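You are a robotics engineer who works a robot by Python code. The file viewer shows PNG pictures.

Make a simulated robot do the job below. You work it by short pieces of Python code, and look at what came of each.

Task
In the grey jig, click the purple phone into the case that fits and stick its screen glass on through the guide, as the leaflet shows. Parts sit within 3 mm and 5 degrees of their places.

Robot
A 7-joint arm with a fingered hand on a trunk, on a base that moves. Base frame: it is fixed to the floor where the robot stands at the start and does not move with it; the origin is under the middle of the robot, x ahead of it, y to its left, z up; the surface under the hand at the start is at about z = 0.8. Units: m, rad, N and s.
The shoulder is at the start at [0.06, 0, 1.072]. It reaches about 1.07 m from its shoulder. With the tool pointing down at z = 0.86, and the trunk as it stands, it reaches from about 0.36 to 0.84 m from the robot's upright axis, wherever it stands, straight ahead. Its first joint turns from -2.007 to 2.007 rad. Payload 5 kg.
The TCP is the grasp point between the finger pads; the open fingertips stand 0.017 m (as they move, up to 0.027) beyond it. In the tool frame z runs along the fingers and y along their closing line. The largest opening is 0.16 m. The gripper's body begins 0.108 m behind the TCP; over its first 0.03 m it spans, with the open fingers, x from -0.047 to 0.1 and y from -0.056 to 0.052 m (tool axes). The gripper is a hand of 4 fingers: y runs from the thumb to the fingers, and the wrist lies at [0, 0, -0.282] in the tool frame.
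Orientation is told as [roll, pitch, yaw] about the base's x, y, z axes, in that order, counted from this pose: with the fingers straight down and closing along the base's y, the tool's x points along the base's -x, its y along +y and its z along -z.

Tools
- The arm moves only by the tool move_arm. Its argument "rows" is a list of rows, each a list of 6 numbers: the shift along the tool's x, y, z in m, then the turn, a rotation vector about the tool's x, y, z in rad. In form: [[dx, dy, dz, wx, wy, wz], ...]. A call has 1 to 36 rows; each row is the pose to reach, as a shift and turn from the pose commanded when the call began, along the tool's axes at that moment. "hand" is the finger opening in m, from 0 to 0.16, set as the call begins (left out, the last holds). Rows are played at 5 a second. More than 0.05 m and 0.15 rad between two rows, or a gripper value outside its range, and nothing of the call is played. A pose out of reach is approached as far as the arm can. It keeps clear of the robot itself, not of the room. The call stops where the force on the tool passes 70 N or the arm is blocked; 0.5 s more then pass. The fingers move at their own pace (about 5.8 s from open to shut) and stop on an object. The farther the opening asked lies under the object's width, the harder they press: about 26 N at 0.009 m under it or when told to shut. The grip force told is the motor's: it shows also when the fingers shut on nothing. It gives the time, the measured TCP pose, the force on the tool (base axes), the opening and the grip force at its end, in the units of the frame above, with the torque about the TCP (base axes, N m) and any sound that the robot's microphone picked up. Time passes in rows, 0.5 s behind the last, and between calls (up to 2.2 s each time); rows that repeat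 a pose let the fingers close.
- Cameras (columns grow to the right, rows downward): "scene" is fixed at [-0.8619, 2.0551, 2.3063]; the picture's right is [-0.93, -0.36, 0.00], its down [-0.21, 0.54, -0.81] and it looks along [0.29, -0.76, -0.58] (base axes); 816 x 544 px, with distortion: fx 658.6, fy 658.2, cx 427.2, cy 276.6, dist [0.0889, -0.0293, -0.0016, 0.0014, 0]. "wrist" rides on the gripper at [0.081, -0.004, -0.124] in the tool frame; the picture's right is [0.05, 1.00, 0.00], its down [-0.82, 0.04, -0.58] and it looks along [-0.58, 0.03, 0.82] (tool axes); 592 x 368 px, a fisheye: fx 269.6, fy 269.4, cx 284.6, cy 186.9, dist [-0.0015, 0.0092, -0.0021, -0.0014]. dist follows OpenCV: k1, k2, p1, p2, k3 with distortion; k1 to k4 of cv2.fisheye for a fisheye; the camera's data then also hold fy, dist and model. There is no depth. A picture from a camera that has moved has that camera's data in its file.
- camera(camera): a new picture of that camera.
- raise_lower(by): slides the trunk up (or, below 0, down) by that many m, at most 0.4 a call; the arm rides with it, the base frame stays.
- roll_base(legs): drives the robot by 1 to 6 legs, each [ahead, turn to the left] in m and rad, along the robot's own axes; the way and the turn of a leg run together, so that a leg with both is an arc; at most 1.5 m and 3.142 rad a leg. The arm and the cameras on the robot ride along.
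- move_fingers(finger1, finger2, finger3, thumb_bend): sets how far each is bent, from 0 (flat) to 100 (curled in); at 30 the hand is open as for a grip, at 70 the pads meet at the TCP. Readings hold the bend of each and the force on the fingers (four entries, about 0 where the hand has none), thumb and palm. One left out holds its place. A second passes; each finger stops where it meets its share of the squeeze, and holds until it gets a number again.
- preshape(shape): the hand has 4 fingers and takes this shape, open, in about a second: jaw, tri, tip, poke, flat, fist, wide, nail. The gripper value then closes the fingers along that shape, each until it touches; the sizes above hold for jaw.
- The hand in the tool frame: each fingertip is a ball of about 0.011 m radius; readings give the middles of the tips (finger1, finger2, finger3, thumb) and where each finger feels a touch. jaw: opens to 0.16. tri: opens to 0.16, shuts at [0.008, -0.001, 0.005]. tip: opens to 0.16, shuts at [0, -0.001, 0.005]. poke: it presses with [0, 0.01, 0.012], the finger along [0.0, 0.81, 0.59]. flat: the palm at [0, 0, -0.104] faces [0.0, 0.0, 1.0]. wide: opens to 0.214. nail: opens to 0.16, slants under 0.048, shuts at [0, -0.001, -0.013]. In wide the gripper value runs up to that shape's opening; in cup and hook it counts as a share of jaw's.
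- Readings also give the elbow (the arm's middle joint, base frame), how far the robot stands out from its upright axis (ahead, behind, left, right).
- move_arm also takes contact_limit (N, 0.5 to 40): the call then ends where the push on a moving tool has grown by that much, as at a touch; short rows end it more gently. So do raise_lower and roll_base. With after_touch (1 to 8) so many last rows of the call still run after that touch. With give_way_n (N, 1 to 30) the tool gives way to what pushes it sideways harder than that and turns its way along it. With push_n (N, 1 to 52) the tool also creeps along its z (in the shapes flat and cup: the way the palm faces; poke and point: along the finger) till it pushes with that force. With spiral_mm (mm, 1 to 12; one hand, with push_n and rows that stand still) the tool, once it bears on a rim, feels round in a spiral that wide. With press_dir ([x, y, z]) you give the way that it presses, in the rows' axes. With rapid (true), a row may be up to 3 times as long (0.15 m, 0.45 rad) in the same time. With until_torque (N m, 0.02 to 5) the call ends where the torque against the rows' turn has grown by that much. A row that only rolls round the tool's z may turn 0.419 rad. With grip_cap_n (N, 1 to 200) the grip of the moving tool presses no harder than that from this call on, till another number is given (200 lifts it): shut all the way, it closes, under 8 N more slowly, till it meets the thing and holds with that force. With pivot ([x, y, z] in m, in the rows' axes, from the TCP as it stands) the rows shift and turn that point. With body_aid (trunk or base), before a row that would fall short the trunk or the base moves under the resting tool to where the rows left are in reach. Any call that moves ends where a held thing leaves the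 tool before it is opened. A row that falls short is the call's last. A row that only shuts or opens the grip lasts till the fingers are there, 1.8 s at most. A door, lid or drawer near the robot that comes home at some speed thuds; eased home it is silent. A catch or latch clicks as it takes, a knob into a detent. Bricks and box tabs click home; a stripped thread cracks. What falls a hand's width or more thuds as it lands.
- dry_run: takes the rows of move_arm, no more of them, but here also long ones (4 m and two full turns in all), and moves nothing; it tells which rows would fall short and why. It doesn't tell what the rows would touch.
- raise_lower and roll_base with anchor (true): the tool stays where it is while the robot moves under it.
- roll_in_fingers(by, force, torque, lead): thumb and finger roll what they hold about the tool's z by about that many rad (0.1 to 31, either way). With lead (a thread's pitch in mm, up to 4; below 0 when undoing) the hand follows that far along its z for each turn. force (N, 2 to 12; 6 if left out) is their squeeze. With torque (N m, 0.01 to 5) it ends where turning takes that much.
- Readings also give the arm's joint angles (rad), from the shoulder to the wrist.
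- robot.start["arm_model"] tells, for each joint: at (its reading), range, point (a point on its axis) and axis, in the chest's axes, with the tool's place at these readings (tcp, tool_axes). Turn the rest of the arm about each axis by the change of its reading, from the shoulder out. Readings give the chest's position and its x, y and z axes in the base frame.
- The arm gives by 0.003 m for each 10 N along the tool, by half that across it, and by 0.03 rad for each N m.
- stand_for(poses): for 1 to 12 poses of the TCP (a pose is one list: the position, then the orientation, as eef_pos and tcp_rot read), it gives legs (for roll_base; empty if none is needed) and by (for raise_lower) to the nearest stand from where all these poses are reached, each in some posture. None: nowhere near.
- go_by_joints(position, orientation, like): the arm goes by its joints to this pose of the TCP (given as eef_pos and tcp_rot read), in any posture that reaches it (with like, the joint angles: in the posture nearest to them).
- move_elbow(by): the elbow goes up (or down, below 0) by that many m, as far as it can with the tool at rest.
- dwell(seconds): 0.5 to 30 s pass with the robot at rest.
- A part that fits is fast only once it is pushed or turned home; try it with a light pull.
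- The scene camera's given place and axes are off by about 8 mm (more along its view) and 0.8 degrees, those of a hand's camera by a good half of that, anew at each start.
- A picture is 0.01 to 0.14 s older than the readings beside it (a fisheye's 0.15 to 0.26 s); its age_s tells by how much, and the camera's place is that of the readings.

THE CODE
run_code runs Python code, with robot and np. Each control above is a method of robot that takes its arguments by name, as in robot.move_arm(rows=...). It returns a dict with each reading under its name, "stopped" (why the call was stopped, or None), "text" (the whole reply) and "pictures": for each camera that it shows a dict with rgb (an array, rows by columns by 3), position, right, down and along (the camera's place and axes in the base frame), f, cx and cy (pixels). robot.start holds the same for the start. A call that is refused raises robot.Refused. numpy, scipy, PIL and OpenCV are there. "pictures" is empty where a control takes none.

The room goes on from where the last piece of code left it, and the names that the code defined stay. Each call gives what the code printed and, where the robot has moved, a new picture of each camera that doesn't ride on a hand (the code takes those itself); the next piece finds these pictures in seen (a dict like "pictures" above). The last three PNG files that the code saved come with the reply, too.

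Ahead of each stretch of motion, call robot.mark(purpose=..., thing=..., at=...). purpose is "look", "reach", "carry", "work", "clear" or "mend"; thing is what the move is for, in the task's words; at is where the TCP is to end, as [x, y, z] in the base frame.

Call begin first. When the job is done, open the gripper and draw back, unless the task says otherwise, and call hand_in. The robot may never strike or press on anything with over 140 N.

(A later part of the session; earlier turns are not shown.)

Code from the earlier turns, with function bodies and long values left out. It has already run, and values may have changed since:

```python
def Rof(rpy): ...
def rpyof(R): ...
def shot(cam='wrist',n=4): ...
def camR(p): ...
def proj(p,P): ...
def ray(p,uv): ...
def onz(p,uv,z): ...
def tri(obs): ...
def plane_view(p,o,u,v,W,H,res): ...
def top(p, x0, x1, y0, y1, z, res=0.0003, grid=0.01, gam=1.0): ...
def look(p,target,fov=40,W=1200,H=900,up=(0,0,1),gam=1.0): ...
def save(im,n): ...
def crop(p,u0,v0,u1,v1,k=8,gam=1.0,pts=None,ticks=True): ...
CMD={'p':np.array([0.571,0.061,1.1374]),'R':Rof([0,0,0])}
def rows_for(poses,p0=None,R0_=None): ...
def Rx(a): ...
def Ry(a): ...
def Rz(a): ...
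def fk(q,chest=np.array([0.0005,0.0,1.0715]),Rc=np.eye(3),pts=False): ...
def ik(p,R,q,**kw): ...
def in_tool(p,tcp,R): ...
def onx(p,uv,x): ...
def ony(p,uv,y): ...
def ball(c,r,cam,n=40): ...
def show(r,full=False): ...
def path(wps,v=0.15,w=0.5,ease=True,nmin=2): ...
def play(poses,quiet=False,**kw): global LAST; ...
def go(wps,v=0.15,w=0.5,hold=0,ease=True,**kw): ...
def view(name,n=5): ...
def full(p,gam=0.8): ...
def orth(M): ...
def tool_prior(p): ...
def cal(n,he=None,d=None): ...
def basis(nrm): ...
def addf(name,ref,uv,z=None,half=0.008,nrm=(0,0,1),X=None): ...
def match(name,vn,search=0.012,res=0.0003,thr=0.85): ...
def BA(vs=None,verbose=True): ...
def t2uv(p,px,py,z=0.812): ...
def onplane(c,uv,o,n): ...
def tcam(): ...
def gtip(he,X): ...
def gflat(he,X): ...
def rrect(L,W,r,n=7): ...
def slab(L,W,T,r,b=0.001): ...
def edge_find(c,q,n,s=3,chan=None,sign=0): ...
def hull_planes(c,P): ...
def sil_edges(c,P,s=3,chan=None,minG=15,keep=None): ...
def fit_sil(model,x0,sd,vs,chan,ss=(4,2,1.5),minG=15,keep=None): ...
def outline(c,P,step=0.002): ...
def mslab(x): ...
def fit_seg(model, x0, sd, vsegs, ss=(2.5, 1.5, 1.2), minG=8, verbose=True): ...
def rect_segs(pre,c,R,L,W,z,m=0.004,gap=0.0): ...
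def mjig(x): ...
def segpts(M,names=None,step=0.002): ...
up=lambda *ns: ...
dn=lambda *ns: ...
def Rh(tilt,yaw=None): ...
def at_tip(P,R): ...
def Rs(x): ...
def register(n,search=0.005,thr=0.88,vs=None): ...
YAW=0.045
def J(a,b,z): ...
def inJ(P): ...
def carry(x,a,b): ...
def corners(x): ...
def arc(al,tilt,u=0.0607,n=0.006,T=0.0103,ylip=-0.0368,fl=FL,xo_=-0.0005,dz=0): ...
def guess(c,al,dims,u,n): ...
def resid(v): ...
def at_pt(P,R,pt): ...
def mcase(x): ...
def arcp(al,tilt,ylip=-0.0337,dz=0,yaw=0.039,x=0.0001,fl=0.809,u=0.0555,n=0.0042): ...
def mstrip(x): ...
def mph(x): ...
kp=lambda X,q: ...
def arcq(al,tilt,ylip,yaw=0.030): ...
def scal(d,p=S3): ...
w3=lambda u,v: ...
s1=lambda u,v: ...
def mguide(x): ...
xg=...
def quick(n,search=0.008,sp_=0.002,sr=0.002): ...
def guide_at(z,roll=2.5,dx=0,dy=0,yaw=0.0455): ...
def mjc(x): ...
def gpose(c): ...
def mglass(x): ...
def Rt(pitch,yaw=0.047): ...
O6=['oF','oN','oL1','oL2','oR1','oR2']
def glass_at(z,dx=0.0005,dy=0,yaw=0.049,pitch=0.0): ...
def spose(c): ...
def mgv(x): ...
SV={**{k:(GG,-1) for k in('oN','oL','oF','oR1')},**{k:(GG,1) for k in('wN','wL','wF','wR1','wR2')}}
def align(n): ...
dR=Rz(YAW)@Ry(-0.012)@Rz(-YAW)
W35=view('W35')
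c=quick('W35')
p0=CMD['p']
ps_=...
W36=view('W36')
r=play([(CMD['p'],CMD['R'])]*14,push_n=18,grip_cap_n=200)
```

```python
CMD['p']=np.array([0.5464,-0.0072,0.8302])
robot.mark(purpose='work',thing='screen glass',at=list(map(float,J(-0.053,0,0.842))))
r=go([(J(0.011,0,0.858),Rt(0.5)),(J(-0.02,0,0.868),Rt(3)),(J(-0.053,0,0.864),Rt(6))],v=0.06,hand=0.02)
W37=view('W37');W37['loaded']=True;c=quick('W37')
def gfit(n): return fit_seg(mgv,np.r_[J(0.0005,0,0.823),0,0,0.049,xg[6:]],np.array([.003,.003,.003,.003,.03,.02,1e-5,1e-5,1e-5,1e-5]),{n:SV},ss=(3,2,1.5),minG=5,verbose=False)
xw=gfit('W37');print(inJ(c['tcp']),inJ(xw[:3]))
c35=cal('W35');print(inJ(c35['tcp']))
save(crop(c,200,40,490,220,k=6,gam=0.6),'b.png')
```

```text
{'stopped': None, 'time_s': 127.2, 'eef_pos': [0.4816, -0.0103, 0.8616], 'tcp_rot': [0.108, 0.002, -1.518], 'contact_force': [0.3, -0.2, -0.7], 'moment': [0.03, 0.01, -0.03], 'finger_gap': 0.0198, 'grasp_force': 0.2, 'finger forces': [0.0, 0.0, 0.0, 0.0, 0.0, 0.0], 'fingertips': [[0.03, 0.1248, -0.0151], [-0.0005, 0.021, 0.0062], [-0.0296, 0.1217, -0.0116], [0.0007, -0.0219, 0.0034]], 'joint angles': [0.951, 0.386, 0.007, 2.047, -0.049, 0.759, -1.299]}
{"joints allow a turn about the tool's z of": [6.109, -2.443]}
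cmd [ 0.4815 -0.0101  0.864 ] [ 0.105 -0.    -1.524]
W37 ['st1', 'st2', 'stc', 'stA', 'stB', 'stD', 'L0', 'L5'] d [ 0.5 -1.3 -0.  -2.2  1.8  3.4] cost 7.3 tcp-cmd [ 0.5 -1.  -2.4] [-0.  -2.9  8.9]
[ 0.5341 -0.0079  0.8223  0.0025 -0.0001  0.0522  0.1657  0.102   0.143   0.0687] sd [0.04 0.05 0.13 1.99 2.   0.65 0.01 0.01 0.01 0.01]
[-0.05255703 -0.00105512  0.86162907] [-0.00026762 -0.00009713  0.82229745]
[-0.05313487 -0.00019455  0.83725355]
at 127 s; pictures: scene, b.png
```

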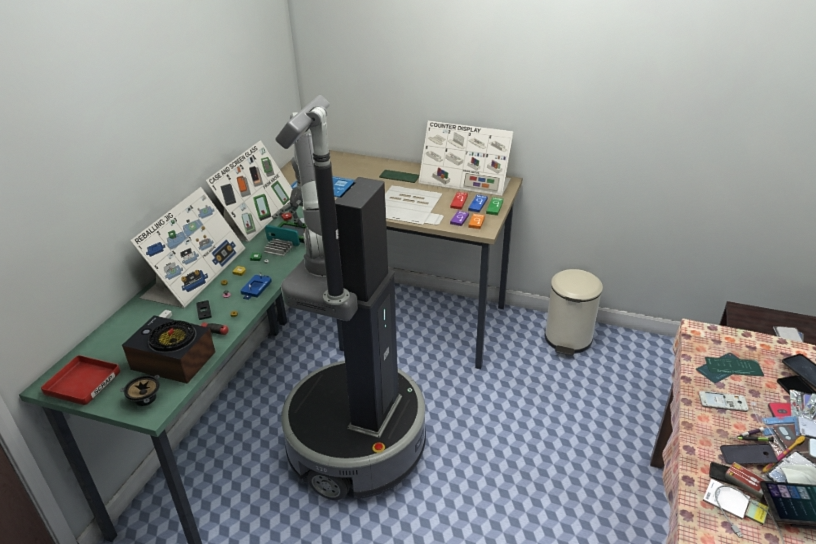

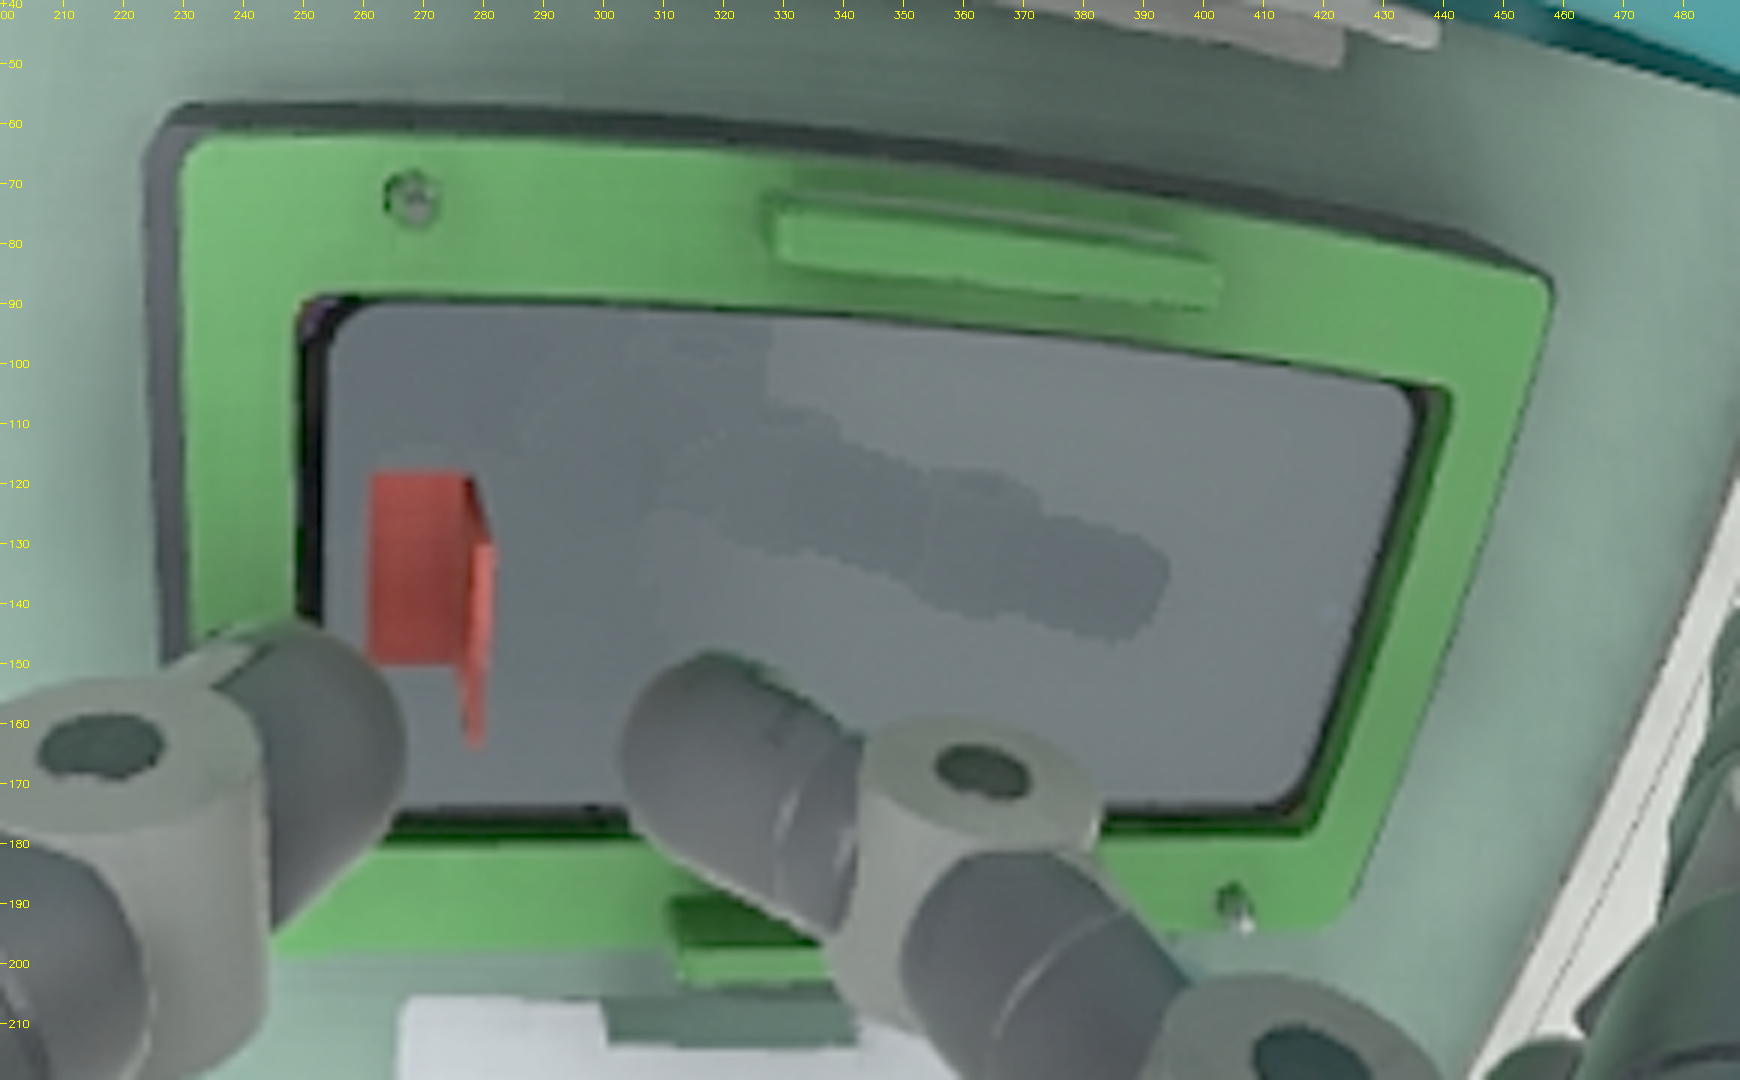

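```python
r=go([(CMD['p']+[-0.0008,0.0005,-0.0225],CMD['R'])],v=0.04,contact_limit=3,quiet=True);print(r['stopped'],r['eef_pos'])
r=play([(CMD['p'],CMD['R'])]*6,hand=0.0,grip_cap_n=6)
W38=view('W38');W38['loaded']=True;c=quick('W38');xa=gfit('W38');print(inJ(c['tcp']))
PULL0=CMD['p'].copy()
r=go([(CMD['p']+[0,0,0.0035],CMD['R'])],v=0.008,hold=5,contact_limit=4)
W39=view('W39');W39['loaded']=True;c=quick('W39');xb=gfit('W39');print(inJ(c['tcp']))
save(np.vstack([crop(cal(n),200,50,490,230,k=4,gam=0.6) for n in('W38','W39')]),'b.png')
```

```text
stopped in row 6: the force on the tool changed by as much as was asked; the commanded pose now lies on the row's line, as far along as the tool got [0.4796, -0.0096, 0.845]
{'stopped': None, 'time_s': 131.5, 'eef_pos': [0.4799, -0.0096, 0.8448], 'tcp_rot': [0.108, 0.002, -1.518], 'contact_force': [1.8, -1.1, -0.1], 'moment': [-0.02, -0.03, -0.01], 'finger_gap': 0.0001, 'grasp_force': 5.6, 'finger forces': [0.0, 5.3, 0.1, 0.0, 4.1, 0.0], 'fingertips': [[0.0304, 0.0985, 0.0022], [-0.0004, 0.0076, 0.006], [-0.0298, 0.1017, 0.0016], [0.0003, -0.0121, 0.0045]], 'joint angles': [0.953, 0.415, 0.01, 2.059, -0.03, 0.71, -1.292]}
{'mean force': [0.57, 0.02, 0.35], 'touch': [None, [-0.0003, 0.0008, 0.0059], None, [-0.0006, -0.002, 0.0064]], "joints allow a turn about the tool's z of": [6.109, -2.443]}
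cmd [ 0.4796 -0.0096  0.845 ] [ 0.105 -0.    -1.524]
W38 ['st2', 'stc', 'stA', 'stB', 'stD'] d [1.4 0.6 0.2 0.2 0.4 1.2] cost 4.9 tcp-cmd [ 1.2  1.9 -0.5] [ 2.5 -4.1  6.9]
[ 0.5344 -0.006   0.8238  0.0007  0.0008  0.0501  0.1657  0.102   0.143   0.0687] sd [0.03 0.04 0.11 1.67 1.65 0.6  0.01 0.01 0.01 0.01]
[-0.0535001   0.00248706  0.84449321]
{'stopped': None, 'time_s': 133.7, 'eef_pos': [0.481, -0.0083, 0.8478], 'tcp_rot': [0.108, 0.002, -1.518], 'contact_force': [0.3, -0.4, -0.3], 'moment': [-0.03, 0.0, 0.01], 'finger_gap': 0.0001, 'grasp_force': 6.3, 'finger forces': [0.0, 5.0, 0.0, 0.0, 4.7, 0.0], 'fingertips': [[0.0302, 0.0938, 0.0039], [-0.0004, 0.0076, 0.006], [-0.0296, 0.0971, 0.0044], [0.0003, -0.0121, 0.0045]], 'joint angles': [0.951, 0.41, 0.009, 2.058, -0.035, 0.719, -1.292]}
{'mean force': [0.06, 0.12, -0.07], 'touch': [None, [0.0005, -0.0015, 0.0059], None, [-0.0005, -0.0021, 0.0062]], "joints allow a turn about the tool's z of": [6.109, -2.443]}
cmd [ 0.4796 -0.0096  0.8485] [ 0.105 -0.    -1.524]
W39 ['st2', 'stA', 'stB', 'stD'] d [ 0.3 -0.1  0.4  0.1  0.2  0.9] cost 4.0 tcp-cmd [ 1.2  1.7 -0.2] [ 2.8 -3.9  7.1]
[ 0.5342 -0.0059  0.8241  0.0025  0.0031  0.0501  0.1657  0.102   0.143   0.0687] sd [0.03 0.05 0.12 1.77 1.92 0.68 0.01 0.01 0.01 0.01]
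[-0.05353202  0.00226261  0.84833041]
at 134 s; pictures: scene, b.png
```

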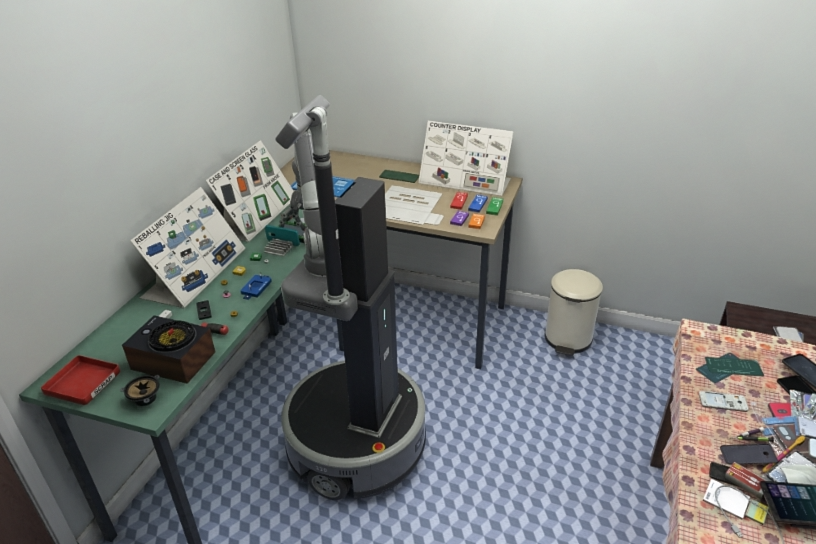

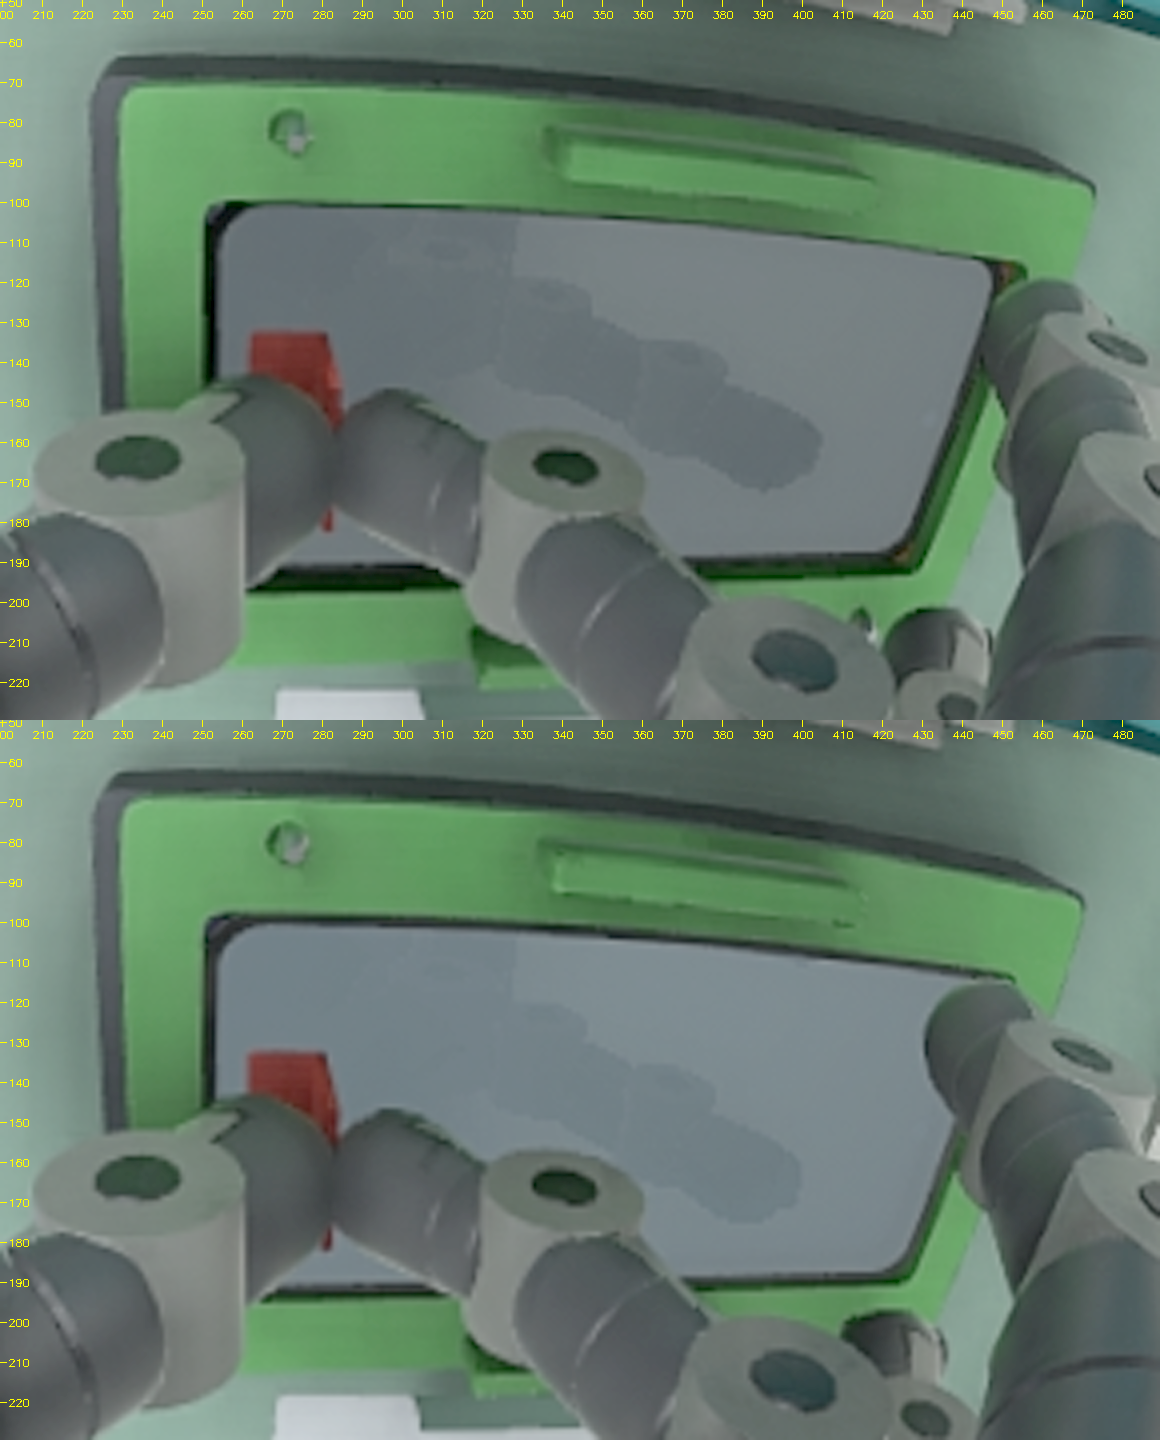

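```python
robot.mark(purpose='mend',thing='screen glass',at=list(map(float,J(-0.053,0,0.853))))
r=go([(CMD['p']+[0,-0.0003,-0.004],CMD['R'])],v=0.012,quiet=True);print(r['eef_pos'],r['contact_force'],r.get('heard'))
r=go([(CMD['p']+[0,0,-0.0055],CMD['R'])],v=0.008,grip_cap_n=2)
W40=view('W40');W40['loaded']=True;c=quick('W40');xa=gfit('W40');print(inJ(c['tcp']))
save(crop(c,200,50,490,230,k=6,gam=0.6),'b.png')
```

```text
[0.4812, -0.0099, 0.8452] [1.2, -0.6, 1.8] None
{'stopped': None, 'time_s': 136.4, 'eef_pos': [0.481, -0.0086, 0.8393], 'tcp_rot': [0.108, 0.002, -1.518], 'contact_force': [1.1, 0.5, 3.7], 'moment': [0.02, -0.01, 0.02], 'finger_gap': 0.0001, 'grasp_force': 2.1, 'finger forces': [0.0, 3.3, 0.1, 0.1, 3.0, 0.0], 'fingertips': [[0.0303, 0.1142, -0.006], [-0.0004, 0.0076, 0.006], [-0.0299, 0.1154, -0.0072], [-0.0002, -0.0137, 0.0034]], 'joint angles': [0.955, 0.428, 0.01, 2.058, -0.024, 0.698, -1.292]}
{'touch': [None, [0.0004, -0.0004, 0.0058], None, [0.0003, -0.0078, 0.0066]], "joints allow a turn about the tool's z of": [6.109, -2.443]}
cmd [ 0.4796 -0.0099  0.839 ] [ 0.105 -0.    -1.524]
W40 ['st2', 'stB', 'stD'] d [ 0.2 -0.7 -0.2  0.2  0.  -0.2] cost 1.1 tcp-cmd [ 2.   0.5 -0.1] [ 2.9 -5.   5.4]
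[ 0.5345 -0.0074  0.8232  0.0022  0.0015  0.0509  0.1657  0.102   0.143   0.0687] sd [0.03 0.05 0.11 1.68 1.61 0.59 0.01 0.01 0.01 0.01]
[-0.0528565   0.00068907  0.83890607]
at 136 s; pictures: scene, b.png
```

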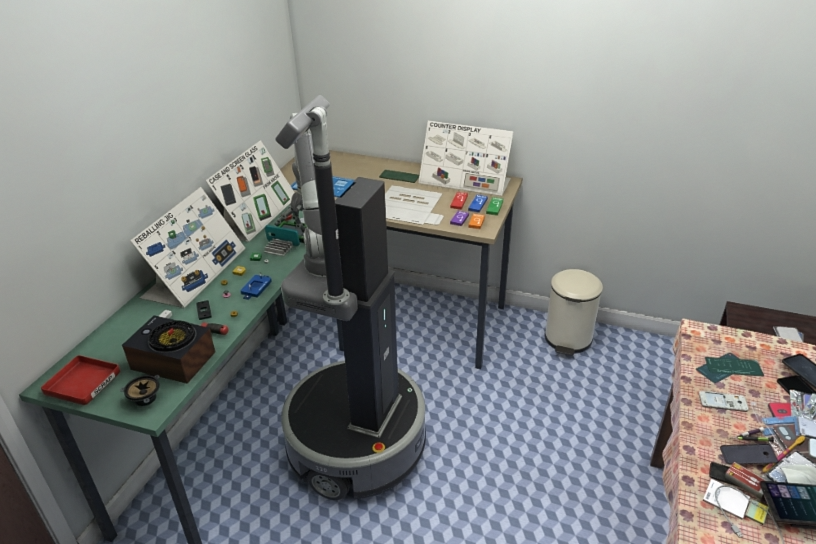

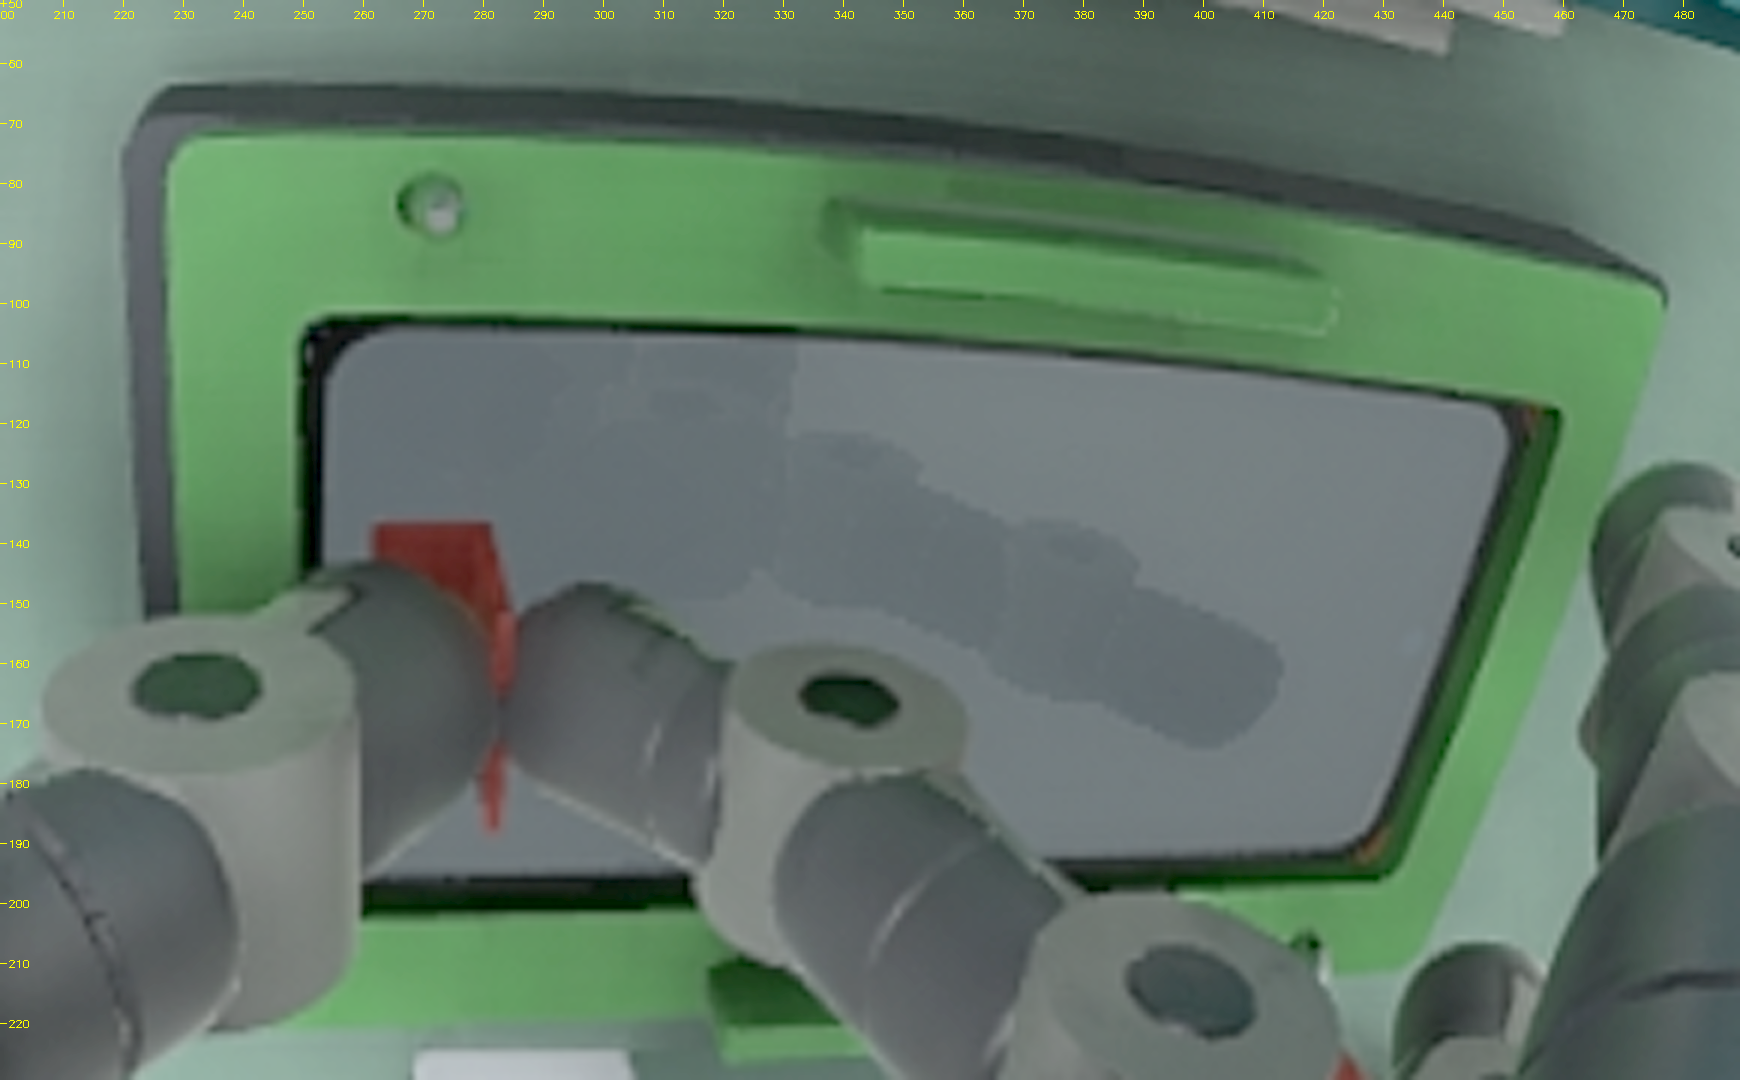

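```python
PL=CMD['p'].copy()
ps_=[(CMD['p'],CMD['R'])]*2+path([(CMD['p']+[0,0,0.012],CMD['R'])],v=0.015)
r=play(ps_+[ps_[-1]]*2,grip_cap_n=16,contact_limit=8)
W41=view('W41');W41['loaded']=True;c=quick('W41');xa=gfit('W41');print(inJ(c['tcp']))
save(crop(c,200,50,490,230,k=6,gam=0.6,pts=segpts(mglass(spose(c)),O6)),'b.png')
```

```text
{'stopped': None, 'time_s': 138.9, 'eef_pos': [0.4808, -0.0097, 0.8493], 'tcp_rot': [0.108, 0.002, -1.518], 'contact_force': [-0.4, -0.5, -0.4], 'moment': [-0.01, 0.03, 0.0], 'finger_gap': 0.0001, 'grasp_force': 16.1, 'finger forces': [0.0, 14.0, 0.0, 0.0, 14.0, 0.0], 'fingertips': [[0.0298, 0.0955, 0.0039], [0.0002, 0.0068, 0.0063], [-0.0299, 0.0947, 0.0048], [0.0004, -0.011, 0.0035]], 'joint angles': [0.951, 0.408, 0.009, 2.054, -0.037, 0.726, -1.293]}
{'mean force': [0.25, 0.2, 0.27], 'touch': [None, [0.0001, -0.0003, 0.0056], None, [-0.0001, -0.0019, 0.0046]], "joints allow a turn about the tool's z of": [6.109, -2.443]}
cmd [ 0.4796 -0.0099  0.851 ] [ 0.105 -0.    -1.524]
W41 ['st2', 'stA', 'stB', 'stD'] d [ 0.9  0.6  0.6 -0.3 -0.2  0.1] cost 1.8 tcp-cmd [ 1.8  1.4 -1.2] [ 1.6 -4.1  5.5]
[ 0.5346 -0.0067  0.8238  0.0038  0.0045  0.0529  0.1657  0.102   0.143   0.0687] sd [0.03 0.05 0.12 2.4  2.85 0.8  0.01 0.01 0.01 0.01]
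[-0.05298113  0.00163314  0.84982209]
at 139 s; pictures: scene, b.png
```

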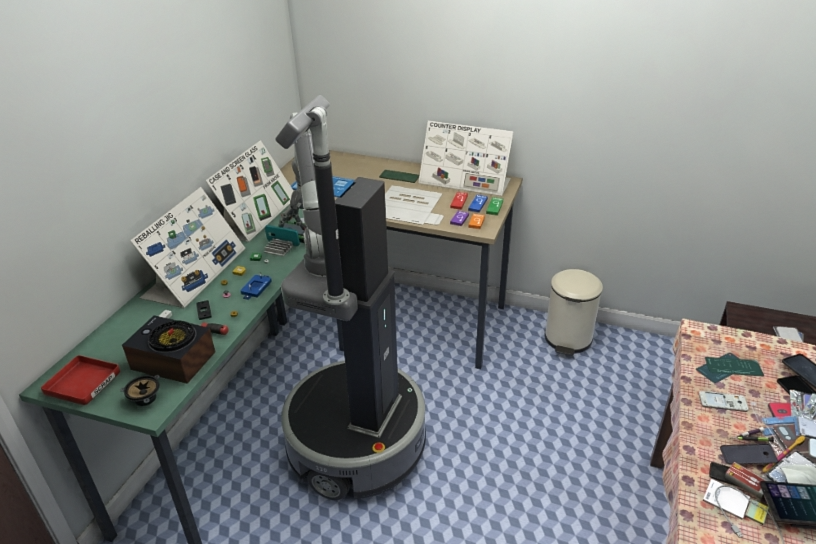

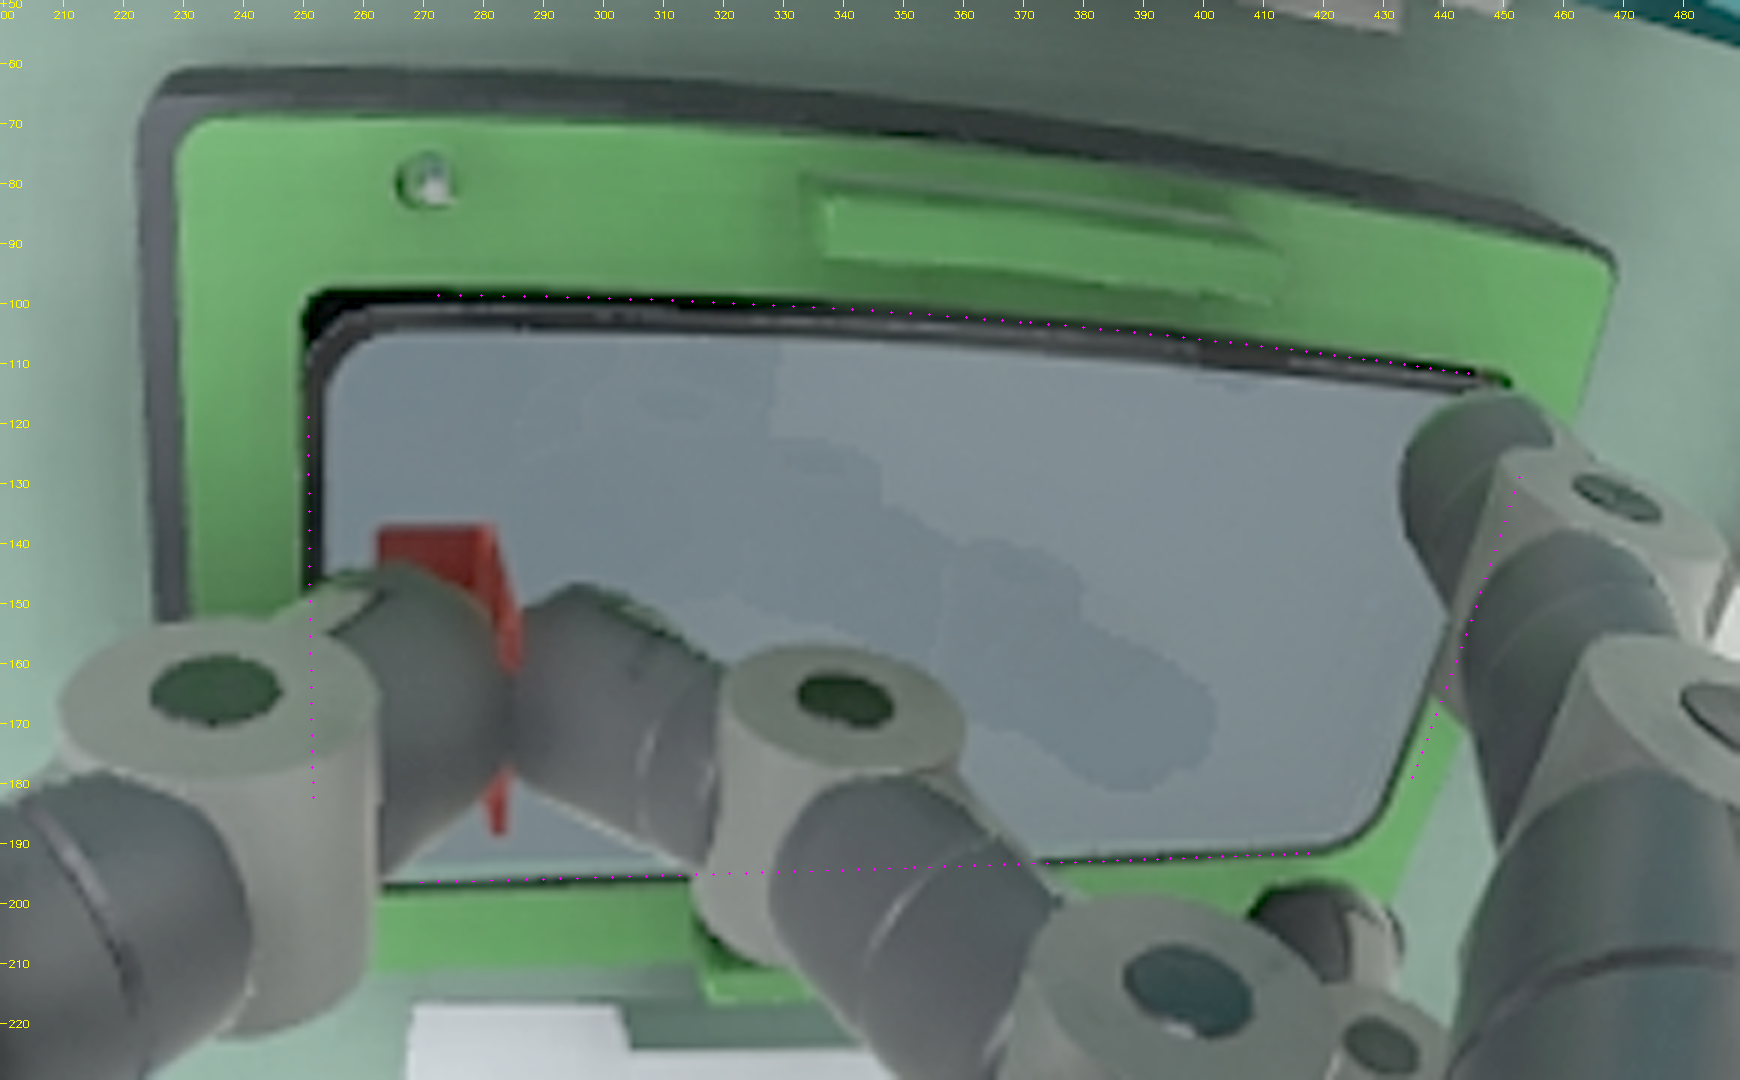

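```python
r=go([(PL+[0,0,0.0003],CMD['R'])],v=0.01,contact_limit=4)
W42=view('W42');W42['loaded']=True;c=quick('W42');xa=gfit('W42');print(inJ(c['tcp']))
save(crop(c,200,50,490,230,k=6,gam=0.6),'b.png')
```

```text
{'stopped': None, 'time_s': 140.9, 'eef_pos': [0.4807, -0.0087, 0.8383], 'tcp_rot': [0.108, 0.002, -1.518], 'contact_force': [-0.2, 0.6, 1.7], 'moment': [-0.01, -0.03, 0.0], 'finger_gap': 0.0001, 'grasp_force': 16.3, 'finger forces': [0.0, 14.0, 0.1, 0.1, 14.3, 0.0], 'fingertips': [[0.0298, 0.0955, 0.0039], [0.0002, 0.0068, 0.0063], [-0.0299, 0.0947, 0.0048], [0.0004, -0.011, 0.0035]], 'joint angles': [0.953, 0.428, 0.01, 2.061, -0.024, 0.695, -1.29]}
{'touch': [None, [0.0007, 0.0, 0.0041], None, [-0.0002, -0.0023, 0.0043]], "joints allow a turn about the tool's z of": [6.109, -2.443]}
cmd [ 0.4796 -0.0099  0.8393] [ 0.105 -0.    -1.524]
W42 ['st2', 'stc', 'stB', 'stD', 'L6'] d [ 0.7 -0.4 -0.  -0.7  0.5 -0.5] cost 2.1 tcp-cmd [ 1.6  0.8 -1.1] [ 1.  -4.2  5.3]
[ 0.5348 -0.0079  0.8225  0.0016  0.0051  0.0521  0.1657  0.102   0.143   0.0687] sd [0.03 0.05 0.11 1.83 1.8  0.63 0.01 0.01 0.01 0.01]
[-0.05325525  0.00106128  0.8381675 ]
at 141 s; pictures: scene, b.png
```

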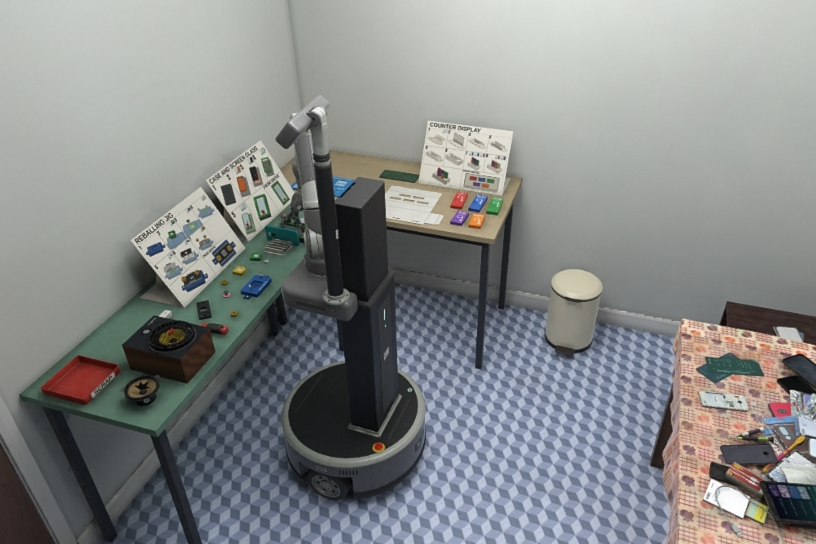

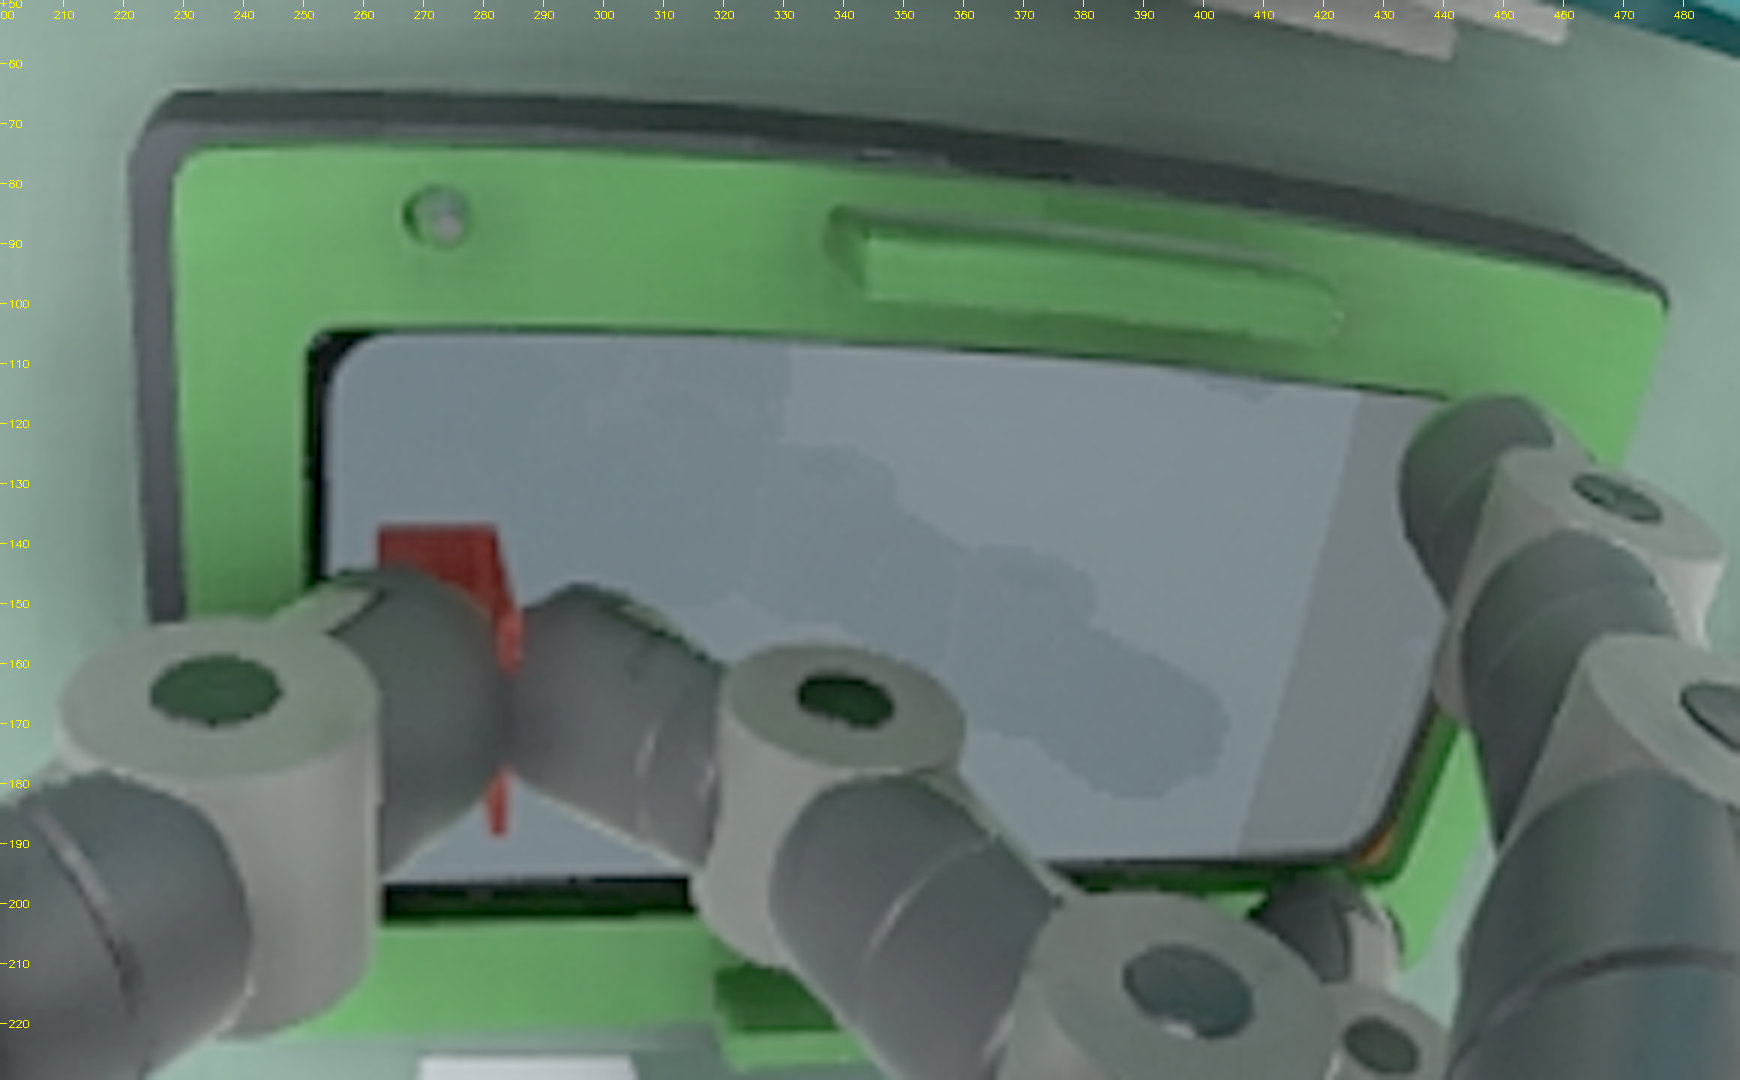

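```python
robot.mark(purpose='work',thing='screen glass',at=list(map(float,J(-0.053,0,0.836))))
P42=CMD['p'].copy();pd=list(map(float,CMD['R'].T@np.array([0,0,-1.])))
r=play([(CMD['p']+[0.0004,0,0],CMD['R'])]*20,push_n=26,press_dir=pd,grip_cap_n=26);print(r['text'][-200:])
W43=view('W43');W43['loaded']=True;c=quick('W43');xa=gfit('W43');print(inJ(c['tcp']))
save(crop(c,200,50,490,230,k=6,gam=0.6),'b.png')
```

```text
{'stopped': None, 'time_s': 145.1, 'eef_pos': [0.4813, -0.0086, 0.8366], 'tcp_rot': [0.112, -0.003, -1.518], 'contact_force': [-1.8, 3.1, 27.4], 'moment': [0.03, 0.08, -0.04], 'finger_gap': 0.0015, 'grasp_force': 26.0, 'finger forces': [0.0, 30.3, 0.0, 0.0, 42.2, 0.0], 'fingertips': [[0.0294, 0.0935, 0.0061], [0.0008, 0.007, 0.0052], [-0.0299, 0.0947, 0.0048], [0.0004, -0.0105, 0.0025]], 'joint angles': [0.953, 0.436, 0.012, 2.059, -0.019, 0.682, -1.286]}
{'mean force': [-1.65, 3.16, 24.77], 'touch': [None, [-0.0003, -0.0006, 0.0033], None, [0.0004, -0.0038, 0.0058]], "joints allow a turn about the tool's z of": [6.109, -2.443], 'heard': 'pop'}
cmd [ 0.4813 -0.0086  0.8366] [ 0.105 -0.    -1.524]
36, 0.3634, 0.014]
stands out: [0.475, 0.302, 0.345, 0.44]
chest position: [0.1116, 0.365, 1.0715]
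chest axes: [[0.9999, 0.0117, 0.0011], [-0.0117, 0.9999, -0.0013], [-0.0011, 0.0013, 1.0]]
heard: pop
W43 ['st2', 'stB', 'stD', 'L6'] d [ 0.  -0.6 -0.9 -0.4  1.3  0.2] cost 3.1 tcp-cmd [ 0.  -1.1 -1.6] [-2.4 -7.4  5.9]
[ 0.5347 -0.008   0.8226  0.0027  0.0044  0.0522  0.1657  0.102   0.143   0.0687] sd [0.03 0.05 0.11 1.84 1.8  0.62 0.01 0.01 0.01 0.01]
[-0.05309463  0.00048786  0.83500085]
at 145 s; pictures: scene, b.png
```

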